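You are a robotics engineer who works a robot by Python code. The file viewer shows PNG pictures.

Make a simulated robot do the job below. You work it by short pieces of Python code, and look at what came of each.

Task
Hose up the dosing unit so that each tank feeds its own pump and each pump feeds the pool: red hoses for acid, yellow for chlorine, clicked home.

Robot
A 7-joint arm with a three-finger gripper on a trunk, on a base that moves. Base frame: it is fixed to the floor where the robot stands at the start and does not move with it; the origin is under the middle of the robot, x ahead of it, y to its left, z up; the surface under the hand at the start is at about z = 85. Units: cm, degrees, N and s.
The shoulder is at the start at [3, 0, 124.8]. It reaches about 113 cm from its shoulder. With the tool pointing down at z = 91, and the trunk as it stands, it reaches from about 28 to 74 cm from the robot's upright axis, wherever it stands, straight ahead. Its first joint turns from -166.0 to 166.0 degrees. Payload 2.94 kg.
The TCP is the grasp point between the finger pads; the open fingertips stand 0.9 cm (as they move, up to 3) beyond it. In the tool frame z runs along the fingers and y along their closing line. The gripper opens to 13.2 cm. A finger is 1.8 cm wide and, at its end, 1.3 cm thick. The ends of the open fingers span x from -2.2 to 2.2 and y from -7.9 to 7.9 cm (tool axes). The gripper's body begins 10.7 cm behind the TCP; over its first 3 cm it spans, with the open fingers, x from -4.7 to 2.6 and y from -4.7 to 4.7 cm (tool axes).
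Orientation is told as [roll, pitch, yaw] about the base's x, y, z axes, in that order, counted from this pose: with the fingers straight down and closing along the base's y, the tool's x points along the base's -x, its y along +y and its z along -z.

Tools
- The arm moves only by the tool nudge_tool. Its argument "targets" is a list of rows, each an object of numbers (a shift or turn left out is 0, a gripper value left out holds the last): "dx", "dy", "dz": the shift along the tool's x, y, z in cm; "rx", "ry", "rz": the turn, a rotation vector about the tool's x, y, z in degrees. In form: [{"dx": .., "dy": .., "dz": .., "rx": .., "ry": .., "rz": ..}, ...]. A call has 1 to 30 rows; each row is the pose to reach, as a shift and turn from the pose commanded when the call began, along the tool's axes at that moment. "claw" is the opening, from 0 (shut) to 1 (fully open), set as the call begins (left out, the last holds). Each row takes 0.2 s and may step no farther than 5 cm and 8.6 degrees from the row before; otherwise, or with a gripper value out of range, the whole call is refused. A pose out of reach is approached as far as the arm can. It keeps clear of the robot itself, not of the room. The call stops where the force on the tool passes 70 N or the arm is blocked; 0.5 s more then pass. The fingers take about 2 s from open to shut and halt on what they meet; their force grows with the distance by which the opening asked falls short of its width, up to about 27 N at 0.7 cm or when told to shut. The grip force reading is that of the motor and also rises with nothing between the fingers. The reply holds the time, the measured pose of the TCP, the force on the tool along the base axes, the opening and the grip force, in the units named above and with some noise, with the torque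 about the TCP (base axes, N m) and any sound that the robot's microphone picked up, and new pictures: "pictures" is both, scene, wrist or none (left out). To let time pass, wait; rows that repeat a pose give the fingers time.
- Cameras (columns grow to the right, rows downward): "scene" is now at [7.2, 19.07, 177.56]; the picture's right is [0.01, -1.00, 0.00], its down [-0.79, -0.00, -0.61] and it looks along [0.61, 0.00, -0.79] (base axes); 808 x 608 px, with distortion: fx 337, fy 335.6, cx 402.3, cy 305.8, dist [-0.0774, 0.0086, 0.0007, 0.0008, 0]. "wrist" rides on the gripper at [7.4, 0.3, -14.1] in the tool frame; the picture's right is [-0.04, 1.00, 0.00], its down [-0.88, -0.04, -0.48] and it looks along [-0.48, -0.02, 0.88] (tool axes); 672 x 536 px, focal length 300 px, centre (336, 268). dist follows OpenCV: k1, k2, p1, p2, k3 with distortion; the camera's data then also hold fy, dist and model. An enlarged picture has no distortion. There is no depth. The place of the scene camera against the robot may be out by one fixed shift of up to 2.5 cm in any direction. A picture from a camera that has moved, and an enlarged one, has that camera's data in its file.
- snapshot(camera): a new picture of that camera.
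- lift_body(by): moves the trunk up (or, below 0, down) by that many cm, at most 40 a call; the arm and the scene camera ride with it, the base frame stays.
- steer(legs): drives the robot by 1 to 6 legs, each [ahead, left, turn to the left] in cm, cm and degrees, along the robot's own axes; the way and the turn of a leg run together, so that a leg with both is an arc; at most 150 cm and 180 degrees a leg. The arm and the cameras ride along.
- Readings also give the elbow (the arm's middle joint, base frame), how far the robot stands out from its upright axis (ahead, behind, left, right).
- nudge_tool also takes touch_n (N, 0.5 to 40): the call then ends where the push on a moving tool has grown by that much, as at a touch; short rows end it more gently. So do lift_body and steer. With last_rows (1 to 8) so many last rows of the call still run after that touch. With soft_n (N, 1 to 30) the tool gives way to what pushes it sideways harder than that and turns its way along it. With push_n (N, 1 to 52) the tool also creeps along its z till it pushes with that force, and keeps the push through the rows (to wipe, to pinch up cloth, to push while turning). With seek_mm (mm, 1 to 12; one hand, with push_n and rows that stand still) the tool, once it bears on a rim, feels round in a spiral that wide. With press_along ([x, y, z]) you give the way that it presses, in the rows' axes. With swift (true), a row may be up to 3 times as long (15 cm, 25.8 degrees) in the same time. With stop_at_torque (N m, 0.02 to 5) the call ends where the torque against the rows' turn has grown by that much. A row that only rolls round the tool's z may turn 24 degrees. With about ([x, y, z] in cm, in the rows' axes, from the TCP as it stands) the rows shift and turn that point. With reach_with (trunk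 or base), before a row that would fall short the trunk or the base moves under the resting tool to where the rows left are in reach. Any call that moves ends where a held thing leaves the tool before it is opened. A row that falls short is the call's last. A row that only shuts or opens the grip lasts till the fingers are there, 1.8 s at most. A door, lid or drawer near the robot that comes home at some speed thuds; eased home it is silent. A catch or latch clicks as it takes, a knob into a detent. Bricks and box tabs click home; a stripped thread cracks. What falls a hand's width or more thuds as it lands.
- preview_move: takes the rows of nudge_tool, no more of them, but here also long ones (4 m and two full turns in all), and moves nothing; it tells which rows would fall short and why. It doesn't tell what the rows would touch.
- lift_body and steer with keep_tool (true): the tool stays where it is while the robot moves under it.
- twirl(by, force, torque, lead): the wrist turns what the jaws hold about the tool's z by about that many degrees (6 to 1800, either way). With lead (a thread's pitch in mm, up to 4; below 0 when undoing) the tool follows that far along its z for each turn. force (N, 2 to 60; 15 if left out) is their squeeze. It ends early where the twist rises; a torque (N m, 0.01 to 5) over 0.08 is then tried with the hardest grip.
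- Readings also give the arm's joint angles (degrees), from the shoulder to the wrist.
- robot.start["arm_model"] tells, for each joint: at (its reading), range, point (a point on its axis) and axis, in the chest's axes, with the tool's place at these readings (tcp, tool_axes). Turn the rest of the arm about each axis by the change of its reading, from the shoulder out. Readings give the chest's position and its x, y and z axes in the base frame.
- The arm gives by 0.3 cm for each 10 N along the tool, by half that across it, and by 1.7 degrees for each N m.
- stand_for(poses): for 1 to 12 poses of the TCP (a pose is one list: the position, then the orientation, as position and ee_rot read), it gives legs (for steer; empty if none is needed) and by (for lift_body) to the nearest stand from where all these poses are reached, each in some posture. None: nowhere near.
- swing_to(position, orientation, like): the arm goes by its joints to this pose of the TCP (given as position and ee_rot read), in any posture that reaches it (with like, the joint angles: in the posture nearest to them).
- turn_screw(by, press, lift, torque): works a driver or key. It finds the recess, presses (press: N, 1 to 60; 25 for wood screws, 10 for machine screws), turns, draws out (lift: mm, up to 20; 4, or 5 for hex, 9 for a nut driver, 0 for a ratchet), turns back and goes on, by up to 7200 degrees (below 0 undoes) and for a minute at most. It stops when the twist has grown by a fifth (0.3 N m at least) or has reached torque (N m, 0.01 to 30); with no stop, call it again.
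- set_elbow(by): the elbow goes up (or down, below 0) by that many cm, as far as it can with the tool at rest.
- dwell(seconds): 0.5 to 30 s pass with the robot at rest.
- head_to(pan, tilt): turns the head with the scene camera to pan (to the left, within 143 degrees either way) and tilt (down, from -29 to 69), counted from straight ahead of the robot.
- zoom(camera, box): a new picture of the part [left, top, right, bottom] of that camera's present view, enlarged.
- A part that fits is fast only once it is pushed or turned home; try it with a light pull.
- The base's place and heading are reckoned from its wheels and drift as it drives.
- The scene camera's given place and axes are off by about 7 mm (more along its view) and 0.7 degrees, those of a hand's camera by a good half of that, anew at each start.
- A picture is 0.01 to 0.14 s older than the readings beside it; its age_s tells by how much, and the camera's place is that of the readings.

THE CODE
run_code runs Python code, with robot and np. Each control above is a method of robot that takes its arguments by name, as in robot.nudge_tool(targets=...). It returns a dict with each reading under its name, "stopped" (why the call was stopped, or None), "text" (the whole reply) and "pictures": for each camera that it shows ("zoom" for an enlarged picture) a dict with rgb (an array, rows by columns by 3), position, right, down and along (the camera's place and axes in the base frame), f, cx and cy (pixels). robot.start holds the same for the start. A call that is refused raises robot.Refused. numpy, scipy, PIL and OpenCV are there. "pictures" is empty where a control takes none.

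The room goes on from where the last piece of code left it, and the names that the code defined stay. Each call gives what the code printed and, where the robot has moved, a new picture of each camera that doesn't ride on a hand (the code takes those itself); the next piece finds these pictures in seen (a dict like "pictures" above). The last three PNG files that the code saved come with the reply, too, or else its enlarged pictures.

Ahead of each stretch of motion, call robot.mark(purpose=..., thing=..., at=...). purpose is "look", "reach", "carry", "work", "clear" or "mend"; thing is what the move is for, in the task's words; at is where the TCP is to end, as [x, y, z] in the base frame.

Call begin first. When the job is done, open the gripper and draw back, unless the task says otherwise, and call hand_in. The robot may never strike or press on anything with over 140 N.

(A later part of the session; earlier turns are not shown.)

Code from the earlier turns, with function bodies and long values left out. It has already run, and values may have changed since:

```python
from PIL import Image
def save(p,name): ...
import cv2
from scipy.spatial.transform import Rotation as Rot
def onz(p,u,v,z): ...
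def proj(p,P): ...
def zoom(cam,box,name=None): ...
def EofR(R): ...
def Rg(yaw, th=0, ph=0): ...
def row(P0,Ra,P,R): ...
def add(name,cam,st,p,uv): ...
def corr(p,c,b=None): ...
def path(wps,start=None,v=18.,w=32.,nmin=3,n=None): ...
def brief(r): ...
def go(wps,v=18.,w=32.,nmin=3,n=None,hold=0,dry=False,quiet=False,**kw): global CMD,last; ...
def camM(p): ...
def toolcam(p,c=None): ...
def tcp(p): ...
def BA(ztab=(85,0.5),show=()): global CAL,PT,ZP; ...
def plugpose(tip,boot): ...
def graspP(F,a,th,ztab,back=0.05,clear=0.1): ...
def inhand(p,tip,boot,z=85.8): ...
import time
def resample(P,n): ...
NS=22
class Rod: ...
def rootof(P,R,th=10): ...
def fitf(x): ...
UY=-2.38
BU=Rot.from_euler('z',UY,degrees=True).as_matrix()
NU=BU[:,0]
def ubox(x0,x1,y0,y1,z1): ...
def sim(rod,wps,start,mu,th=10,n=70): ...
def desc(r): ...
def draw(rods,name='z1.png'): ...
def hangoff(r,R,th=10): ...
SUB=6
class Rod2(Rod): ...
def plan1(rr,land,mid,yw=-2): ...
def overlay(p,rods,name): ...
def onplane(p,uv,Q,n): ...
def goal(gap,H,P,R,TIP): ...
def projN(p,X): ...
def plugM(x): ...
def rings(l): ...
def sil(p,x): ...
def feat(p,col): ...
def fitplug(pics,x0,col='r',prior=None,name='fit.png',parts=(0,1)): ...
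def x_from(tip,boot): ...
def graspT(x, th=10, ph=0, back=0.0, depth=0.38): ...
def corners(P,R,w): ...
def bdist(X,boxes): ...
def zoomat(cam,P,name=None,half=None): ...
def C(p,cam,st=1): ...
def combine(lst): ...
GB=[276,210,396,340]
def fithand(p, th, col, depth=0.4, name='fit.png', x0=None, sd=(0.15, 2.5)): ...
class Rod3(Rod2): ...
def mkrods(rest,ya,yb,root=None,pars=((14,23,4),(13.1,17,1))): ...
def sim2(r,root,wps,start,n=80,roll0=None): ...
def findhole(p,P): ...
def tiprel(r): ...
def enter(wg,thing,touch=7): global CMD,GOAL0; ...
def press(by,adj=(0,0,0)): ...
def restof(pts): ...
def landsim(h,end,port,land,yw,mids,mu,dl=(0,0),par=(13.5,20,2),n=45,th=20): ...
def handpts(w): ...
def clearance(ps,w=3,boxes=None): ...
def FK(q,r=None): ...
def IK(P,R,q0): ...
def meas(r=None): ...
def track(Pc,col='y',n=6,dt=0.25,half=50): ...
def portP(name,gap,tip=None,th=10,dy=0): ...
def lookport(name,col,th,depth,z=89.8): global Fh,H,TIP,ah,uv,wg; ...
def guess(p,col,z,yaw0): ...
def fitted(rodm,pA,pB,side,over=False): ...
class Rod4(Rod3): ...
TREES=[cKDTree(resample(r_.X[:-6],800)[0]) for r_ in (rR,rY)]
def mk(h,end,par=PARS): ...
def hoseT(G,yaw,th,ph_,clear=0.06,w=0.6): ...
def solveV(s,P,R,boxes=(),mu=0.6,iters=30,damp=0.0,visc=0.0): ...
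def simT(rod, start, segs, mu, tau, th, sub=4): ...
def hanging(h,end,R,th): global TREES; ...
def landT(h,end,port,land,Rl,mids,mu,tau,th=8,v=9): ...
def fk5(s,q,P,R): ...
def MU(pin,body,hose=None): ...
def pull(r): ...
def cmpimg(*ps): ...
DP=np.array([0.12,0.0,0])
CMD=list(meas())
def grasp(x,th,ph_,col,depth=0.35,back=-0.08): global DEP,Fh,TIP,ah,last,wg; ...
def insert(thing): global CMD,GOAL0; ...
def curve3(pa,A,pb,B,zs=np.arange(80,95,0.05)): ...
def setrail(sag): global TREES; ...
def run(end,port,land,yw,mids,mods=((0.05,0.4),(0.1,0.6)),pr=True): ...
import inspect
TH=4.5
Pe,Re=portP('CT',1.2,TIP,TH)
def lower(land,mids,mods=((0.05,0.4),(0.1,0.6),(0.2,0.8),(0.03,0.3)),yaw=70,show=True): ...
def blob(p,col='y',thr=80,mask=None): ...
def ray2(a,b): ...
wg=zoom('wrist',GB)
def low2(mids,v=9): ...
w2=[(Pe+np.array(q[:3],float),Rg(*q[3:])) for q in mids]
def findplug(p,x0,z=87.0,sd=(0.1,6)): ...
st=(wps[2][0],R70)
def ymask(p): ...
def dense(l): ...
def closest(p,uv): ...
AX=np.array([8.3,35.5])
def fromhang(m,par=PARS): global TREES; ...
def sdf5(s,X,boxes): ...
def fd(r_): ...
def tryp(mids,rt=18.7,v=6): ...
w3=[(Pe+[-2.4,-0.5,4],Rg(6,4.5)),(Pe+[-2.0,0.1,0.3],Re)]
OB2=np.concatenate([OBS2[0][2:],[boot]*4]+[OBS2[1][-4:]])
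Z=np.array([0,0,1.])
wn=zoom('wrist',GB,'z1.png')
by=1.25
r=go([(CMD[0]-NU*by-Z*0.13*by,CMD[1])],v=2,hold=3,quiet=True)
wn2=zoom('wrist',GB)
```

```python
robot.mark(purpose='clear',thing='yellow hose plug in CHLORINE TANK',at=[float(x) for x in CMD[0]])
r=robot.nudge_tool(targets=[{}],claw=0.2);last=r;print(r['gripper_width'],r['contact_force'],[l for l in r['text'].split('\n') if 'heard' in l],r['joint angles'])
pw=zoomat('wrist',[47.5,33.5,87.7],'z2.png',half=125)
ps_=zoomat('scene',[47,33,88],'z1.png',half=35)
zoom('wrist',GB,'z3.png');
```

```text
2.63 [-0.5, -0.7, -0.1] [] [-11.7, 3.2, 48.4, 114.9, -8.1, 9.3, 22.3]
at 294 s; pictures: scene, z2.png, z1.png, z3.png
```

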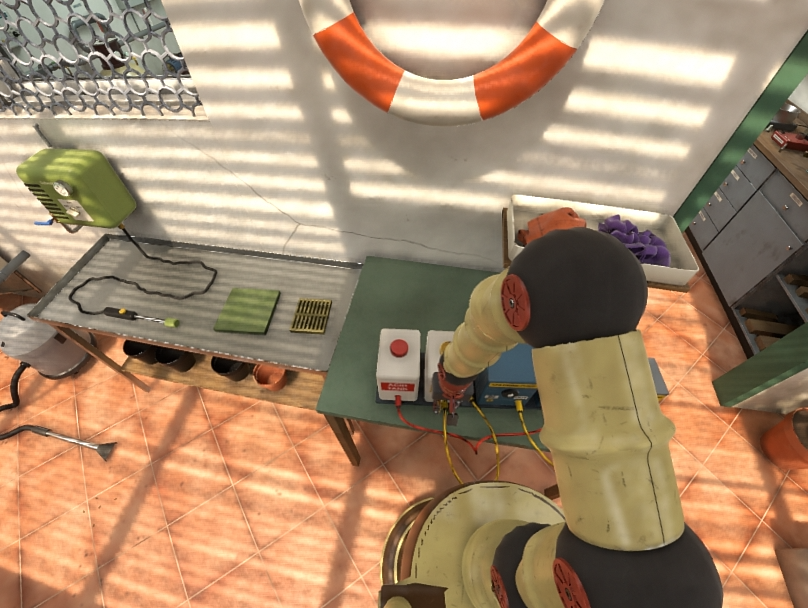

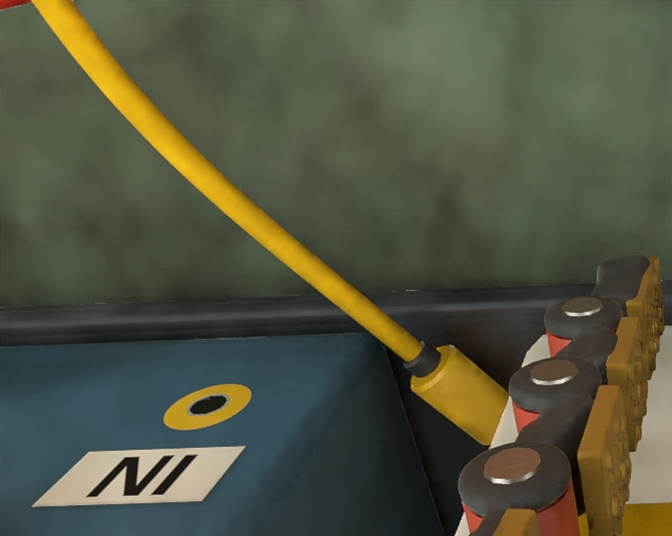

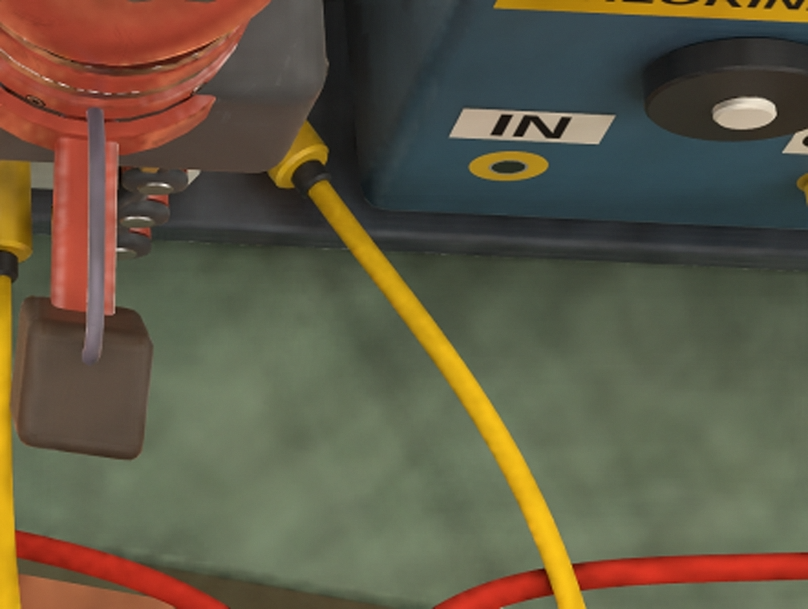

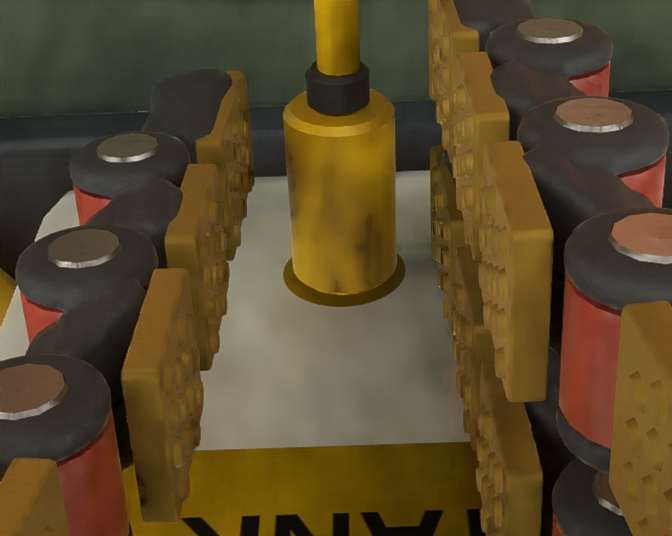

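```python
Hw=onz(pw,208,405,89.8);Hs=onz(ps_,510,166,89.8);print(Hw,Hs,PT['CI']+DP)
ps2=dict(ps_);ps2['position']=ps_['position']+(Hw-Hs)
def centre(p,guess,rows,hw=40):
    f=feat(p,'y')[0];g=np.array(guess,float);out=[]
    for v_ in rows:
        u0=int(np.interp(v_,g[:,1],g[:,0]));seg=f[v_,max(0,u0-hw):u0+hw];m=np.where(seg>0.5*(seg.max()+np.percentile(seg,15)))[0];out.append((max(0,u0-hw)+(m[0]+m[-1])/2,v_))
    return np.array(out)
cwl=centre(pw,[(48,0),(125,95),(215,186),(310,267),(405,345)],range(20,335,15))
csl=centre(ps_,[(320,190),(400,295),(470,392),(530,500),(570,605)],list(range(195,550,10)))
D=dense(csl);pts=[]
for uv in cwl:
    zs=np.arange(85,91,0.02);Ps=np.array([onz(pw,*uv,z) for z in zs]);d=np.array([np.linalg.norm(D-proj(ps2,P_),axis=1).min() for P_ in Ps]);j=d.argmin()
    if d[j]<1: pts.append(Ps[j])
S=np.array(pts);print(S.round(2))
bt=ray2((pw,(415,352)),(ps2,(315,182)));print('boot rear',bt)
x0=np.r_[bt+np.array([0.87,0.48,-0.15])*3.35,29,-9];xa=fitplug([pw],x0,'y',prior={2:(87.0,0.05),4:(-9,3)},parts=(0,))
```

```text
[49.842 30.314 89.8  ] [49.956 30.368 89.8  ] [50.019 30.301 89.78 ]
[[41.29 30.42 88.48]
 [41.58 30.49 88.48]
 [41.88 30.56 88.46]
 [42.18 30.69 88.48]
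 [42.49 30.78 88.48]
 [42.81 30.89 88.46]
 [43.14 31.02 88.44]
 [43.49 31.13 88.38]
 [43.83 31.29 88.4 ]
 [44.19 31.44 88.36]
 [44.55 31.62 88.34]
 [44.94 31.8  88.28]
 [45.32 32.   88.26]
 [45.73 32.19 88.18]
 [46.15 32.42 88.14]
 [46.59 32.64 88.04]
 [47.03 32.89 88.  ]
 [47.49 33.15 87.94]
 [47.94 33.44 87.92]
 [48.45 33.7  87.8 ]
 [48.92 34.   87.78]]
boot rear [50.273 34.595 87.344]
plug [53.055 36.124 87.    28.215 -9.039] rms 0.68 84
at 294 s; pictures: fit.png
```

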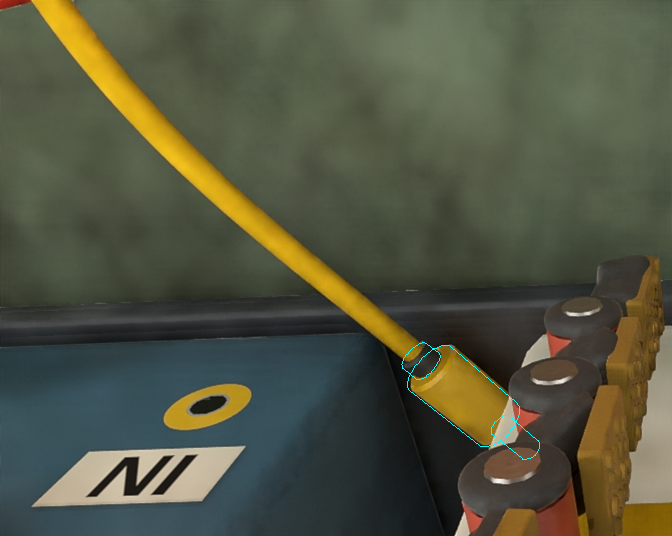

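```python
ax_=plugM(xa)[:,0];bt=xa[:3]-ax_*3.35;print(bt)
dS=S[-1]-S[-8];dS/=np.linalg.norm(dS);ywS=np.degrees(np.arctan2(dS[1],dS[0]));print(ywS,np.degrees(np.arcsin(dS[2])))
def pinchT(s,th,depth=0.65):
    G_=bt-dS*s;R=Rg(ywS,th);return G_-R[:,2]*(3-depth),R,G_
for s in (2.3,2.6,2.9):
    for th in (12,15,18):
        P_,R_,G_=pinchT(s,th);print(s,th,G_.round(2),clearance([(P_-R_[:,2]*k,R_) for k in (0,1,2,3)],1.8))
print(NS,SUB,[T.data.shape for T in TREES]);rail=TREES[0].data;print(rail[::max(1,len(rail)//24)].round(1).tolist())
from scipy.spatial import cKDTree
RT=cKDTree(rail[(rail[:,1]<33.5)|(rail[:,1]>37.5)]-[0,0,1.2])
def sdf6(s,X,boxes):
    global TREES
    T_,TREES=TREES,[];out=sdf5(s,X,boxes);TREES=T_
    if len(boxes):
        d,i=RT.query(X);n=(X-RT.data[i])/np.maximum(d,1e-6)[:,None];out.append(((d-1.55-s.rad)*2,n*2))
    return out
Rod4.sdf=sdf6
Pin=Pe+NU*2.5;cand3=[];t0=time.time()
for par in [(14,23,4),(15.5,23,3),(15.5,15,2),(17,23,2)]:
  for rt in (19.0,17):
      for m in [(0.1,0.3,0.6),(0.1,0.5,1.0)]:
        r0_=fromhang(m,par);r0_.rt=rt;tau=0.25
        r1,trk,cur=simT(r0_,st,[(w2,dict(v=9)),0.6,(w3,dict(v=6)),0.6],MU(*m),tau,TH)
        e=np.sqrt(np.mean([np.linalg.norm(r1.X-o,axis=1).min()**2 for o in OB2]));s1=fd(r1)
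        r1,trk,cur=simT(r1,cur,[([(Pin,Re)],dict(v=2)),1],MU(*m),tau,TH);cand3.append((e,par,tau,m,r1))
        print(par,rt,m,'err %.1f'%e,s1,fd(r1),r1.X[r1.X[:,0].argmin()].round(0))
print(time.time()-t0)
```

```text
[50.14  34.56  87.526]
29.68499356771212 -6.217327848285367
2.3 12 [48.15 33.43 87.78] ((np.float64(-0.58), 0, array([ -4.7,  -4.7, -10.7,   0. ])), np.float64(-0.18))
2.3 15 [48.15 33.43 87.78] ((np.float64(-0.5), 0, array([ -4.7,  -4.7, -10.7,   0. ])), np.float64(-0.2))
2.3 18 [48.15 33.43 87.78] ((np.float64(-0.46), 0, array([ -4.7,  -4.7, -10.7,   0. ])), np.float64(-0.22))
2.6 12 [47.89 33.28 87.81] ((np.float64(-0.55), 0, array([ -4.7,  -4.7, -10.7,   0. ])), np.float64(0.07))
2.6 15 [47.89 33.28 87.81] ((np.float64(-0.47), 0, array([ -4.7,  -4.7, -10.7,   0. ])), np.float64(0.05))
2.6 18 [47.89 33.28 87.81] ((np.float64(-0.43), 0, array([ -4.7,  -4.7, -10.7,   0. ])), np.float64(0.04))
2.9 12 [47.64 33.13 87.84] ((np.float64(-0.52), 0, array([ -4.7,  -4.7, -10.7,   0. ])), np.float64(0.32))
2.9 15 [47.64 33.13 87.84] ((np.float64(-0.44), 0, array([ -4.7,  -4.7, -10.7,   0. ])), np.float64(0.31))
2.9 18 [47.64 33.13 87.84] ((np.float64(-0.4), 0, array([ -4.7,  -4.7, -10.7,   0. ])), np.float64(0.29))
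22 6 [(801, 3), (801, 3)]
[[45.9, 13.7, 89.8], [43.9, 14.5, 89.3], [42.4, 16.1, 88.8], [41.6, 18.2, 88.5], [41.2, 20.3, 88.3], [41.0, 22.5, 88.1], [41.0, 24.8, 88.1], [41.0, 27.0, 88.2], [40.8, 29.2, 88.4], [40.4, 31.3, 88.7], [39.5, 33.2, 89.2], [38.0, 34.8, 89.0], [36.5, 35.1, 87.6], [37.5, 34.9, 86.0], [39.2, 36.1, 85.9], [40.3, 38.0, 86.1], [41.0, 40.1, 86.5], [41.5, 42.2, 87.0], [41.8, 44.4, 87.3], [42.1, 46.6, 87.7], [42.5, 48.7, 88.1], [43.0, 50.9, 88.6], [43.8, 52.9, 89.0], [45.2, 54.6, 89.4], [47.1, 55.7, 89.7]]
(14, 23, 4) 19.0 (0.1, 0.3, 0.6) err 5.1 [49.0 34.3 87.0 y1 p11] [49.0 33.4 87.0 y-6 p11] [27. 41. 74.]
(14, 23, 4) 19.0 (0.1, 0.5, 1.0) err 4.1 [56.6 36.2 87.0 y5 p2] [56.4 36.3 87.0 y7 p3] [29. 37. 78.]
(14, 23, 4) 17 (0.1, 0.3, 0.6) err 5.1 [49.0 34.3 87.0 y1 p11] [49.0 33.4 87.0 y-6 p11] [27. 41. 74.]
(14, 23, 4) 17 (0.1, 0.5, 1.0) err 4.1 [56.6 36.2 87.0 y5 p2] [56.4 36.3 87.0 y7 p3] [29. 37. 78.]
(15.5, 23, 3) 19.0 (0.1, 0.3, 0.6) err 1.1 [52.4 35.0 86.9 y22 p-13] [52.4 34.6 86.9 y21 p-14] [26. 33. 82.]
(15.5, 23, 3) 19.0 (0.1, 0.5, 1.0) err 1.4 [54.2 36.1 86.9 y23 p-11] [54.1 36.0 86.9 y25 p-12] [27. 33. 84.]
(15.5, 23, 3) 17 (0.1, 0.3, 0.6) err 1.0 [50.5 33.9 87.6 y15 p-12] [50.4 33.7 88.0 y15 p-10] [25. 36. 81.]
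(15.5, 23, 3) 17 (0.1, 0.5, 1.0) err 1.4 [54.2 36.1 86.9 y23 p-11] [54.1 36.0 86.9 y25 p-12] [27. 33. 84.]
(15.5, 15, 2) 19.0 (0.1, 0.3, 0.6) err 1.0 [52.2 35.2 87.1 y23 p-13] [52.2 34.5 87.8 y19 p-10] [26. 33. 82.]
(15.5, 15, 2) 19.0 (0.1, 0.5, 1.0) err 1.3 [53.4 36.1 87.0 y25 p-12] [53.7 34.6 87.0 y19 p-13] [27. 32. 83.]
(15.5, 15, 2) 17 (0.1, 0.3, 0.6) err 13.0 [32.6 37.0 42.8 y-86 p-66] [33.2 36.6 45.1 y-87 p-67] [30. 37. 47.]
(15.5, 15, 2) 17 (0.1, 0.5, 1.0) err 1.3 [53.4 36.1 87.0 y25 p-12] [53.7 34.6 87.0 y19 p-13] [27. 32. 83.]
(17, 23, 2) 19.0 (0.1, 0.3, 0.6) err 1.9 [53.0 35.6 86.9 y25 p-11] [53.2 34.5 86.9 y21 p-12] [26. 32. 84.]
(17, 23, 2) 19.0 (0.1, 0.5, 1.0) err 1.7 [53.6 36.0 86.9 y24 p-11] [53.6 35.6 86.9 y25 p-12] [27. 34. 84.]
(17, 23, 2) 17 (0.1, 0.3, 0.6) err 1.3 [51.5 34.3 87.0 y19 p-13] [51.2 34.0 87.0 y15 p-14] [25. 35. 84.]
(17, 23, 2) 17 (0.1, 0.5, 1.0) err 1.3 [52.4 35.4 86.9 y22 p-12] [52.6 34.5 87.0 y18 p-13] [25. 33. 84.]
44.398075103759766
at 294 s; pictures: none, as the robot has not moved
```

```python
def pinchT(s,th,ph_,depth=0.65):
    G_=bt-dS*s;R=Rot.from_rotvec(dS*np.radians(ph_)).as_matrix()@Rg(ywS,th);return G_-R[:,2]*(3-depth),R,G_
for s in (2.7,3.0):
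    for th in (6,10,14):
        for ph_ in (-8,-12,-16):
            P_,R_,G_=pinchT(s,th,ph_);c=clearance([(P_-R_[:,2]*k,R_) for k in (0,1,2,3)],1.8);print(s,th,ph_,c[0][0],c[0][2],c[1])
P_,R_,G_=pinchT(3.0,10,-12)
wps=[(CMD[0]+[-0.6,0,2.8],Rg(-2,5)),(P_-R_[:,2]*4.2+[0,3,0.5],Rot.from_matrix([Rg(0,5),R_]).mean([1,3]).as_matrix()),(P_-R_[:,2]*2.8,R_)]
ps=go(wps,v=9,dry=True);print([clearance([p_],2.6)[0][0] for p_ in ps],[clearance([p_],2.6)[1] for p_ in ps])
PLUGCT=(np.array([48.7,42.85,89.8]),np.array([1.7,0.8,0.8]),BU);HOSECT=(np.array([43,43.1,89.5]),np.array([4,0.4,0.6]),BU)
print([clearance([p_],2.6,[PLUGCT,HOSECT])[1] for p_ in ps])
```

```text
2.7 6 -8 -0.29 [ -4.7  -4.7 -10.7   0. ] 0.15
2.7 6 -12 0.44 [ 0.   -1.95  0.3   1.1 ] 0.13
2.7 6 -16 0.52 [ 0.   -1.95  0.3   1.1 ] 0.12
2.7 10 -8 -0.1 [ -4.7  -4.7 -10.7   0. ] 0.12
2.7 10 -12 0.06 [ -4.7  -4.7 -10.7   0. ] 0.11
2.7 10 -16 0.64 [ 0.   -1.95  0.3   1.1 ] 0.1
2.7 14 -8 0.03 [ -4.7  -4.7 -10.7   0. ] 0.1
2.7 14 -12 0.19 [ -4.7  -4.7 -10.7   0. ] 0.09
2.7 14 -16 0.72 [ -4.7  -4.7 -10.7   0. ] 0.09
3.0 6 -8 -0.26 [ -4.7  -4.7 -10.7   0. ] 0.4
3.0 6 -12 0.33 [ -4.7  -4.7 -10.7   0. ] 0.39
3.0 6 -16 0.77 [ 0.   -1.95  0.3   1.1 ] 0.38
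3.0 10 -8 -0.06 [ -4.7  -4.7 -10.7   0. ] 0.38
3.0 10 -12 0.09 [ -4.7  -4.7 -10.7   0. ] 0.36
3.0 10 -16 0.73 [ -4.7  -4.7 -10.7   0. ] 0.36
3.0 14 -8 0.07 [ -4.7  -4.7 -10.7   0. ] 0.36
3.0 14 -12 0.35 [ -4.7  -4.7 -10.7   0. ] 0.35
3.0 14 -16 0.89 [ -4.7  -4.7 -10.7   0. ] 0.34
12 every row is in reach
[np.float64(0.44), np.float64(0.59), np.float64(0.84), np.float64(1.15), np.float64(1.63), np.float64(2.18), np.float64(2.51), np.float64(2.31), np.float64(1.78), np.float64(1.53), np.float64(1.37), np.float64(1.31)] [np.float64(0.43), np.float64(0.58), np.float64(0.81), np.float64(1.09), np.float64(1.44), np.float64(1.8), np.float64(2.09), np.float64(2.14), np.float64(1.38), np.float64(1.1), np.float64(0.92), np.float64(0.86)]
[np.float64(0.21), np.float64(0.22), np.float64(1.23), np.float64(1.67), np.float64(1.52), np.float64(1.37), np.float64(1.54), np.float64(2.7), np.float64(3.8), np.float64(4.71), np.float64(5.27), np.float64(5.46)]
at 294 s; pictures: scene
```

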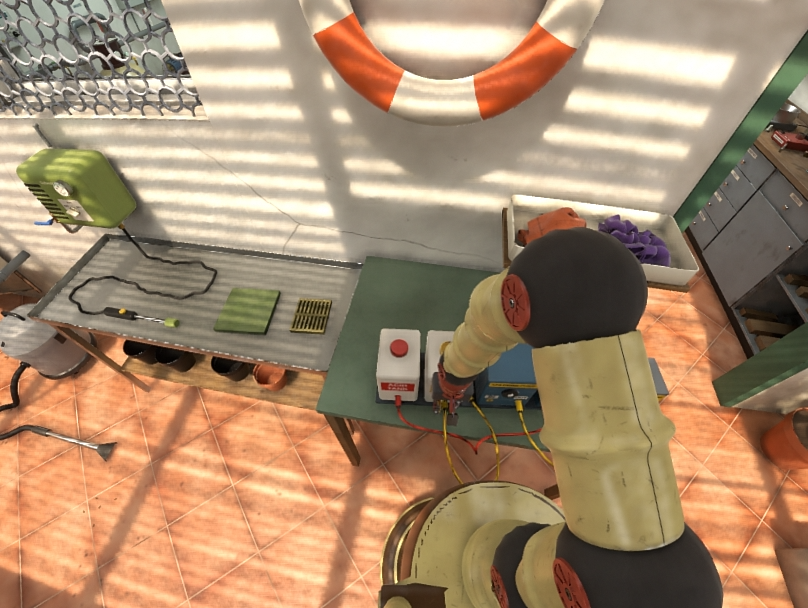

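```python
P_,R_,G_=pinchT(2.9,6,-16)
wps=[(CMD[0]+[-0.6,0,2.8],Rg(-2,5)),(P_-R_[:,2]*4.2+[0,2.6,0.6],Rot.from_matrix([Rg(0,5),R_]).mean([1,3]).as_matrix()),(P_-R_[:,2]*2.8,R_)]
ps=go(wps,v=8,w=26,dry=True);c=clearance(ps[2:],2.6);c2=clearance(ps[2:],2.6,[PLUGCT,HOSECT]);print(c,c2)
print(robot.preview_move(targets=[row(*CMD,*o) for o in ps+[(P_,R_)]])['text'])
assert c[0][0]>0.6 and c[1]>0.5 and c2[1]>0.8
robot.mark(purpose='reach',thing='yellow hose behind its free plug',at=[float(x) for x in P_])
r=go(wps,v=8,w=26);save(r['w'],'w.png')
pw3=zoomat('wrist',bt-dS*0.8,'z2.png',half=100)
```

```text
12 every row is in reach
((np.float64(0.87), 0, array([-1.3 ,  2.35,  0.3 ,  1.1 ])), np.float64(0.74)) ((np.float64(2.76), 4, array([-1.3 ,  2.35,  0.3 ,  1.1 ])), np.float64(1.28))
every row is in reach
time: 296.4
position: [46.55, 33.87, 92.86]
ee_rot: [-15.8, -5.4, 33.3]
contact_force: [0.5, 0.9, -0.1]
ft_torque: [-0.04, 0.02, -0.03]
gripper_width: 2.63
finger_force: 0.1
joint angles: [-5.2, -23.0, 75.7, 108.0, -59.0, 13.3, 29.9]
elbow: [22.43, 36.9, 156.31]
joints allow a turn about the tool's z of: [170.0, -290.0]
trunk travel left (down, up): [-31.8, 22.2]
stopped None cmd [46.462 34.06  92.768] [-15.98   -5.531  33.045]
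at 296 s; pictures: scene, w.png, z2.png
```

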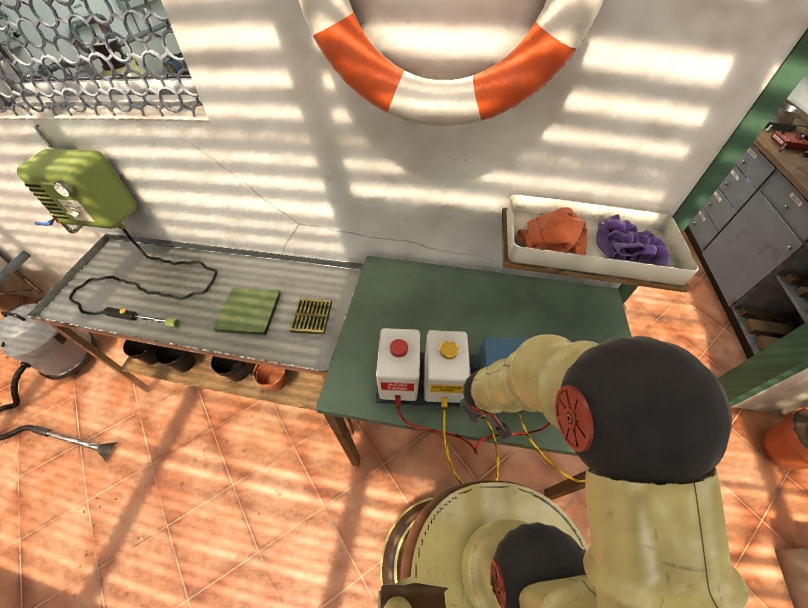

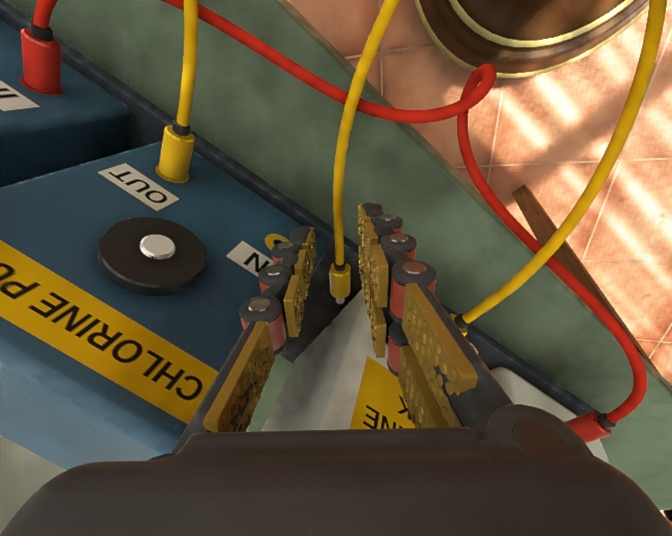

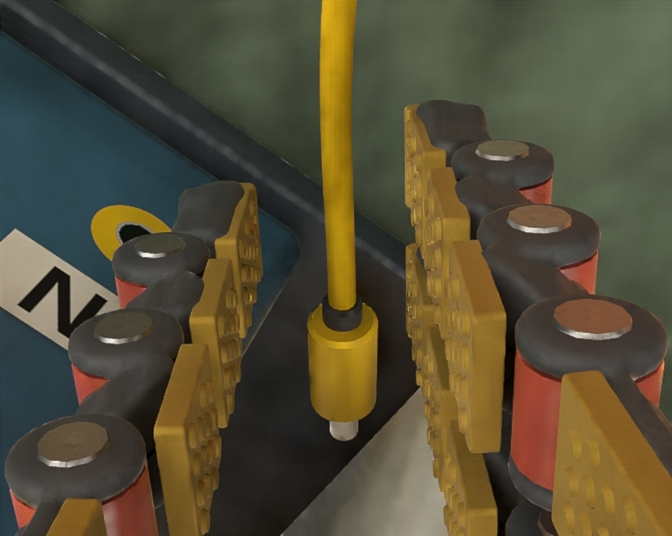

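```python
xa2=fitplug([pw3],xa,'y',prior={2:(87.0,0.05),4:(-9,3)})
print(fitplug([pw,pw3],xa,'y',parts=(0,),name='fit2.png'))
Pc,Rc=tcp(pw3['raw']);print(Pc,CMD[0],last['position'])
for uv in centre(pw3,[(336,60),(342,290)],range(100,290,40),hw=30):
    # intersect with the earlier wrist view
    zs=np.arange(86,90,0.02);Ps=np.array([onz(pw3,*uv,z) for z in zs]);D=dense(cwl);d=np.array([np.linalg.norm(D-proj(pw,q),axis=1).min() for q in Ps]);q=Ps[d.argmin()];print(q.round(2),((q-P_)@R_).round(2),d.min().round(1))
```

```text
plug [ 53.001  36.106  87.005  26.417 -11.142] rms 0.99 99
plug [52.99  36.139 87.083 27.198 -9.819] rms 0.98 89
[52.99  36.139 87.083 27.198 -9.819]
[46.414 33.992 92.831] [46.462 34.06  92.768] [46.55, 33.87, 92.86]
[45.8  32.23 88.18] [1.99 0.09 1.77] 0.2
[46.6  32.63 88.02] [1.12 0.06 2.03] 0.3
[47.38 33.08 87.94] [0.23 0.05 2.21] 0.1
[48.2  33.57 87.86] [-0.71  0.07  2.38] 0.2
[48.94 34.06 87.98] [-1.6   0.07  2.35] 4.2
at 296 s; pictures: fit.png, fit2.png
```

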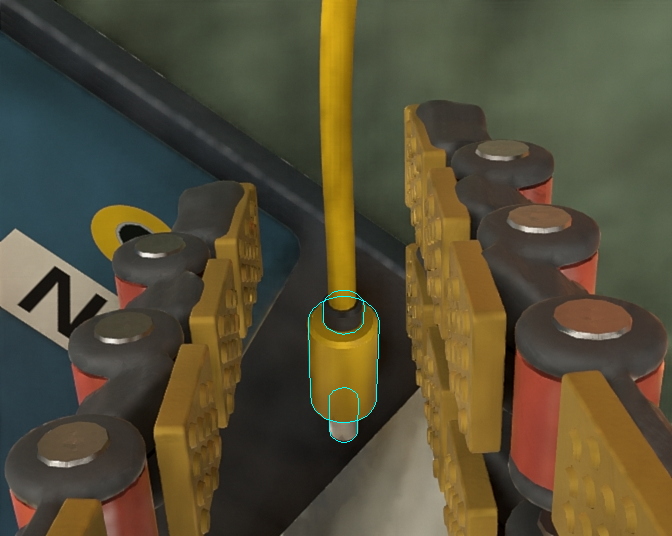

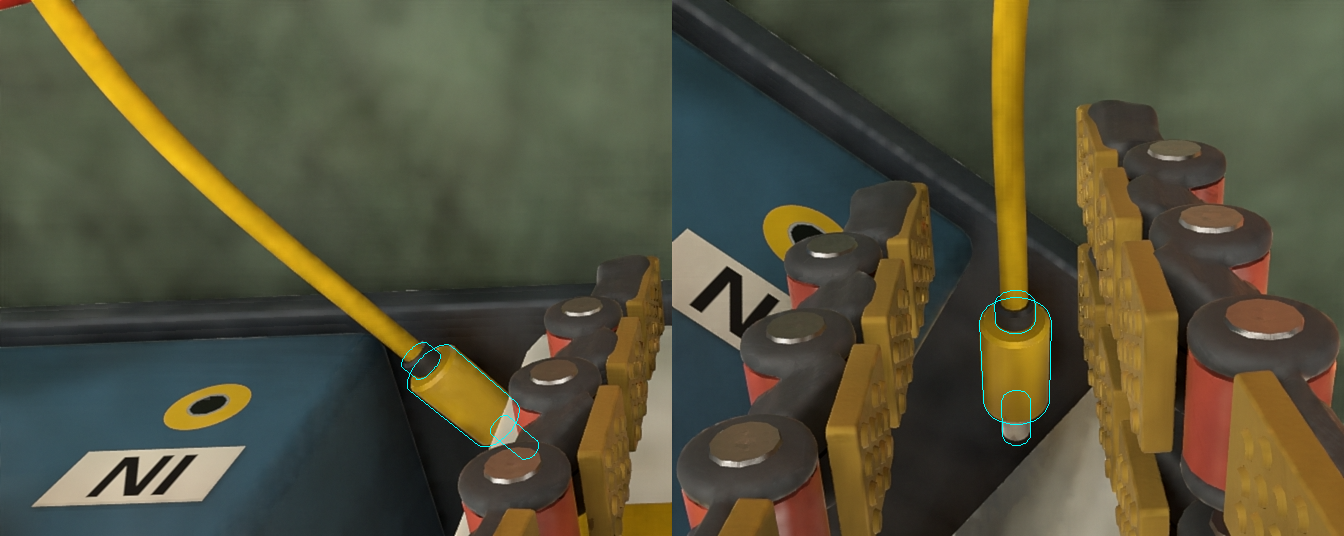

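```python
Pp=P_+R_[:,1]*0.06
r=go([(Pp,R_)],v=2.5,touch_n=3.5,claw=0.11,quiet=True);print(r['stopped'],r['contact_force'],R_.T@(meas()[0]-Pp))
GB2=[262,190,412,310]
zoom('wrist',GB2,'z1.png')
assert not r['stopped'] and np.linalg.norm(r['contact_force'])<3
r=robot.nudge_tool(targets=[{}],claw=0.012);last=r;print(r['gripper_width'],r['finger_force'],r['mean force'],r['joint angles'])
GB2=[252,200,422,336];wp=zoom('wrist',GB2,'z2.png')
```

```text
None [-0.7, -0.4, -0.2] [ 0.089 -0.117 -0.006]
0.52 26.6 [-0.02, 0.16, -0.06] [-4.4, -22.9, 82.3, 102.0, -61.6, 12.8, 31.7]
at 299 s; pictures: scene, z1.png, z2.png
```

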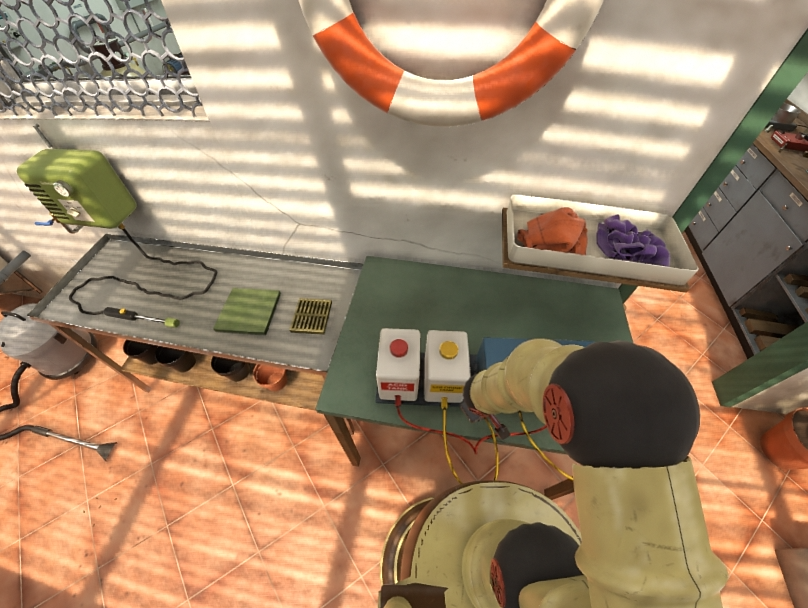

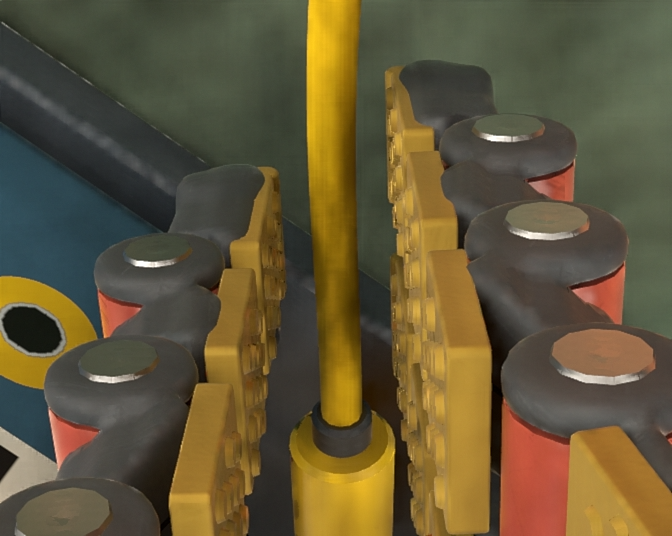

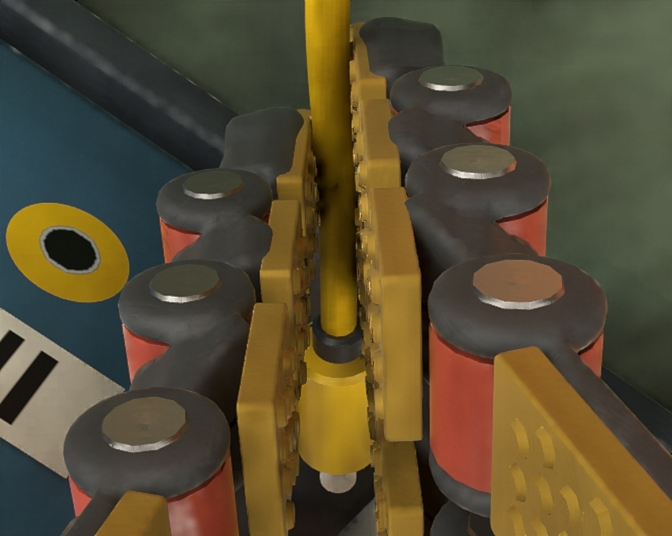

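```python
Pc,Rc=tcp(wp);xq=np.array([53.0,36.12,87.02,27,-10.]);aq=plugM(xq)[:,0]
tipW=xq[:3]+aq*1.38;TIPh=Rc.T@(tipW-Pc);ah=Rc.T@aq;print(TIPh,ah,np.degrees(np.arctan2(ah[2],-ah[0])))
q=C(wp,'w');im=wp['rgb'].copy()
for uv,_ in sil(q,xq)[1]: cv2.polylines(im,[np.round(uv).astype(np.int32)],True,(0,255,255),1)
Image.fromarray(im).save('z1.png')
Hn=onz(q,71,250,89.8);print('hole',Hn)
thq=np.degrees(np.arctan2(ah[2],-ah[0]))+1.5
Rq=Rg(UY,thq);Pq=Hn-NU*0.9-Rq@TIPh;print(Pq,'cam',Pq+Rq@[8,0.3,-15])
print(robot.preview_move(targets=[row(*CMD,Pq,Rq)])['text'])
print(handpts(0.6).round(1).tolist())
```

```text
[-7.48  -0.109  4.285] [-0.959 -0.032  0.283] 16.447186365236778
hole [49.897 30.328 89.8  ]
[40.574 30.825 91.571] cam [ 28.364  31.632 103.376]
every row is in reach
[[-4.7, -4.7, -10.7, 0.0], [-4.7, -5.3, -13.7, 0.0], [-4.7, -5.3, -16.5, 0.0], [-4.7, 0.0, -10.7, 0.0], [-4.7, 0.0, -13.7, 0.0], [-4.7, 0.0, -16.5, 0.0], [-4.7, 4.7, -10.7, 0.0], [-4.7, 5.3, -13.7, 0.0], [-4.7, 5.3, -16.5, 0.0], [-1.0, -4.7, -10.7, 0.0], [-1.0, -5.3, -13.7, 0.0], [-1.0, -5.3, -16.5, 0.0], [-1.0, 0.0, -10.7, 0.0], [-1.0, 0.0, -13.7, 0.0], [-1.0, 0.0, -16.5, 0.0], [-1.0, 4.7, -10.7, 0.0], [-1.0, 5.3, -13.7, 0.0], [-1.0, 5.3, -16.5, 0.0], [2.6, -4.7, -10.7, 0.0], [2.6, -5.3, -13.7, 0.0], [2.6, -5.3, -16.5, 0.0], [2.6, 0.0, -10.7, 0.0], [2.6, 0.0, -13.7, 0.0], [2.6, 0.0, -16.5, 0.0], [2.6, 4.7, -10.7, 0.0], [2.6, 5.3, -13.7, 0.0], [2.6, 5.3, -16.5, 0.0], [8.0, 0.3, -15.0, 2.6], [0.0, 0.0, -19.0, 4.2], [0.0, 0.0, -21.0, 4.2], [0.0, 0.0, -23.0, 4.2], [0.0, 0.0, -25.0, 4.2], [0.0, 0.0, -26.8, 4.7], [0.0, -1.4, 0.3, 1.1], [0.0, -1.4, -2.4, 1.1], [0.0, -1.4, -5.3, 1.1], [0.0, -2.2, -8.0, 1.1], [1.3, 1.4, 0.3, 1.1], [1.3, 1.4, -2.4, 1.1], [1.3, 1.4, -5.3, 1.1], [1.3, 2.2, -8.0, 1.1], [-1.3, 1.4, 0.3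, 1.1], [-1.3, 1.4, -2.4, 1.1], [-1.3, 1.4, -5.3, 1.1], [-1.3, 2.2, -8.0, 1.1]]
at 299 s; pictures: scene, z1.png
```

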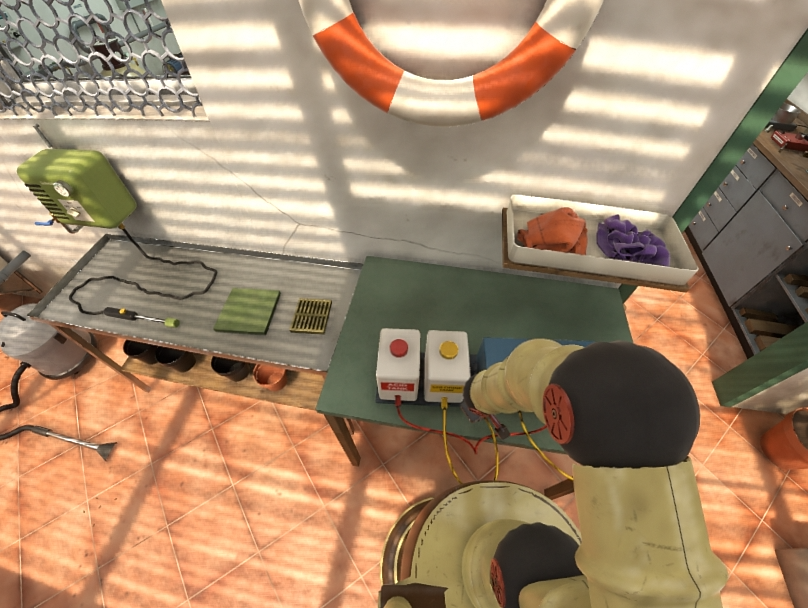

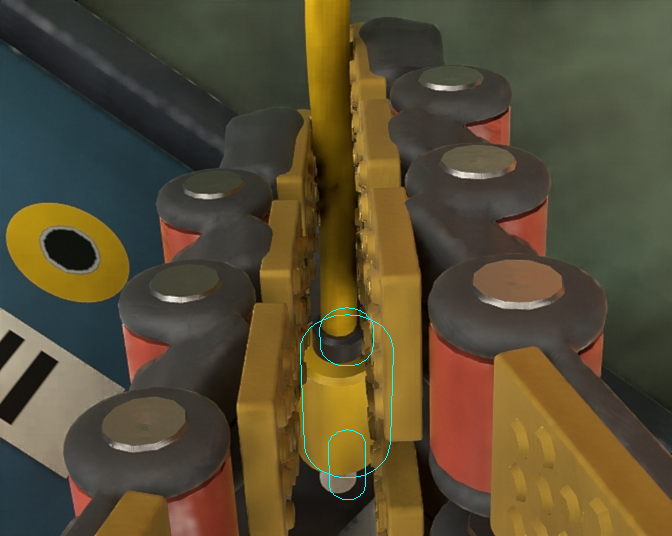

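```python
robot.mark(purpose='carry',thing='yellow hose plug out of the gap',at=[float(x) for x in CMD[0]+[-4.5,0,0]])
Pb4,Rb4=meas();offc=CMD[0]-Pb4
r=robot.steer(legs=[[-4.5,0,0]]);last=r;print(r['text'])
Pm,Rm=meas();CMD=[Pm+offc,Rm@Rb4.T@CMD[1]];print(Pm-Pb4,EofR(CMD[1]))
wn=robot.snapshot(camera='wrist')['pictures']['wrist'];save(wn,'w.png')
wp2=zoom('wrist',GB2,'z2.png')
```

```text
time: 300.7
position: [42.45, 33.41, 90.14]
ee_rot: [-16.1, -5.5, 33.2]
contact_force: [0.9, -0.6, -0.7]
ft_torque: [0.0, 0.0, 0.0]
gripper_width: 0.52
finger_force: 26.5
joint angles: [-4.4, -23.6, 83.1, 101.7, -61.9, 12.9, 32.1]
elbow: [18.99, 36.71, 153.6]
trunk travel left (down, up): [-31.8, 22.2]
robot x, y, heading: [4.06, 35.82, 0.2]
stands out: [41.2, 29.5, 27.2, 27.0]
chest position: [3.84, 35.85, 125.35]
chest axes: [[1.0, 0.0033, -0.0015], [-0.0033, 1.0, -0.001], [0.0015, 0.001, 1.0]]
head pan, tilt: [0.3, 51.9]
[-4.587 -0.101 -0.06 ] [-16.206  -5.719  32.964]
at 301 s; pictures: scene, w.png, z2.png
```

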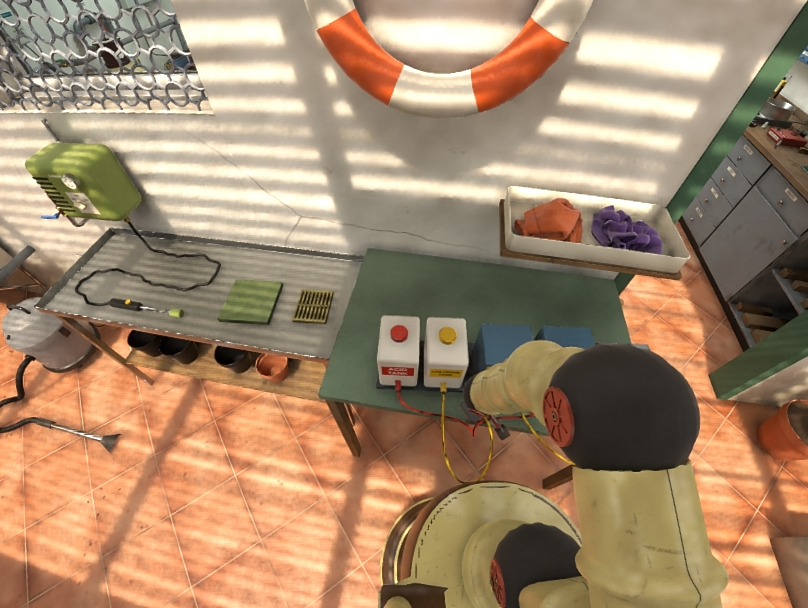

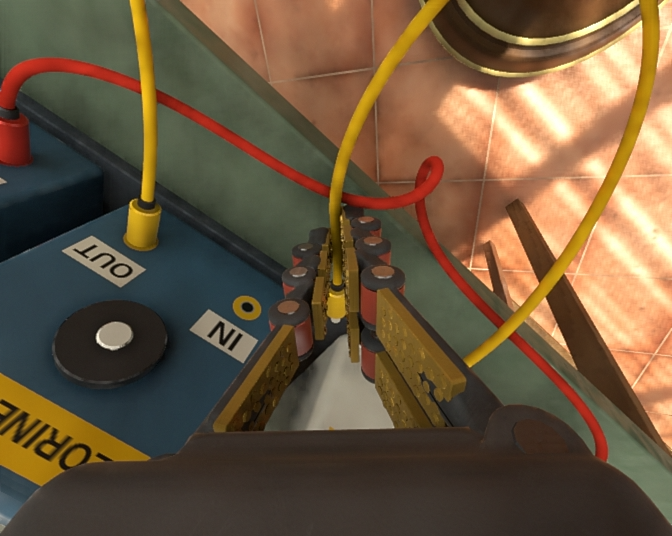

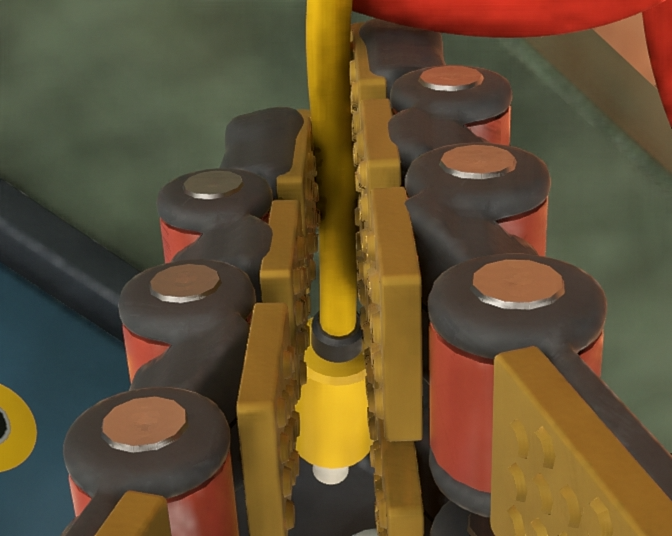

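```python
AX[:]=[3.9,35.7]
ph_=zoomat('wrist',Hn,None,half=40);uv=findhole(ph_['raw'],Hn);Hn2=onz(ph_,*uv,89.8);print(Hn,Hn2)
assert np.linalg.norm(Hn2-Hn)<0.7
TIPh=np.array([-7.27,-0.42,4.55]);Rq=Rg(UY+3.5,18.5);Pq=Hn2-NU*1.0-Rq@TIPh;print(Pq,'cam',Pq+Rq@[8,0.3,-15])
Rm_=Rot.from_matrix([CMD[1],Rq]).mean([4,1]).as_matrix();Rm2=Rot.from_matrix([CMD[1],Rq]).mean([1,2]).as_matrix()
wps=[(CMD[0]+[-0.3,-0.3,1.7],Rm_),(np.array([48.6,32.3,89.6])-Rm2@TIPh,Rm2),(Pq,Rq)]
ps=go(wps,v=5,w=20,dry=True);T_=np.array([p_+R@TIPh for p_,R in ps]);print(T_.round(1).tolist());print([corners(*p_,0.55)[:,2].min().round(1) for p_ in ps])
assert T_[T_[:,1]<34,0].max()<49.4 and clearance(ps,0.6)[0][0]>1
robot.mark(purpose='carry',thing='yellow hose plug to chlorine pump IN',at=[float(x) for x in Pq])
r=go(wps,v=5,w=20);save(r['w'],'w.png')
wp3=zoom('wrist',[281,255,393,344],'z2.png');sp3=zoomat('scene',Hn2-NU*2,'z1.png',half=30)
```

```text
hole px [339.989 269.992] pred [344.13  273.511] size [0.81 0.68]
[49.897 30.328 89.8  ] [49.886 30.285 89.8  ]
[40.543 30.584 91.808] cam [ 28.193  30.642 103.494]
11 every row is in reach
[[49.8, 36.2, 86.7], [49.9, 36.0, 87.5], [49.9, 35.6, 88.4], [49.7, 34.9, 88.8], [49.2, 34.0, 89.2], [48.7, 33.0, 89.4], [48.6, 32.1, 89.6], [48.7, 31.3, 89.8], [48.8, 30.8, 89.8], [48.9, 30.4, 89.8], [48.9, 30.3, 89.8]]
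[np.float64(86.7), np.float64(87.3), np.float64(88.0), np.float64(88.2), np.float64(88.3), np.float64(88.4), np.float64(88.4), np.float64(88.4), np.float64(88.3), np.float64(88.3), np.float64(88.3)]
time: 303.6
position: [40.66, 30.39, 91.91]
ee_rot: [-0.2, -18.3, 1.6]
contact_force: [0.0, 1.4, 0.6]
ft_torque: [0.02, 0.03, 0.01]
gripper_width: 0.52
finger_force: 27.1
joint angles: [12.6, -22.5, 74.7, 113.4, -50.4, -5.5, 37.0]
elbow: [17.93, 33.53, 156.41]
joints allow a turn about the tool's z of: [170.0, -320.0]
trunk travel left (down, up): [-31.8, 22.2]
stopped None cmd [40.543 30.584 91.808] [  0.   -18.5    1.12]
at 304 s; pictures: scene, w.png, z2.png, z1.png
```

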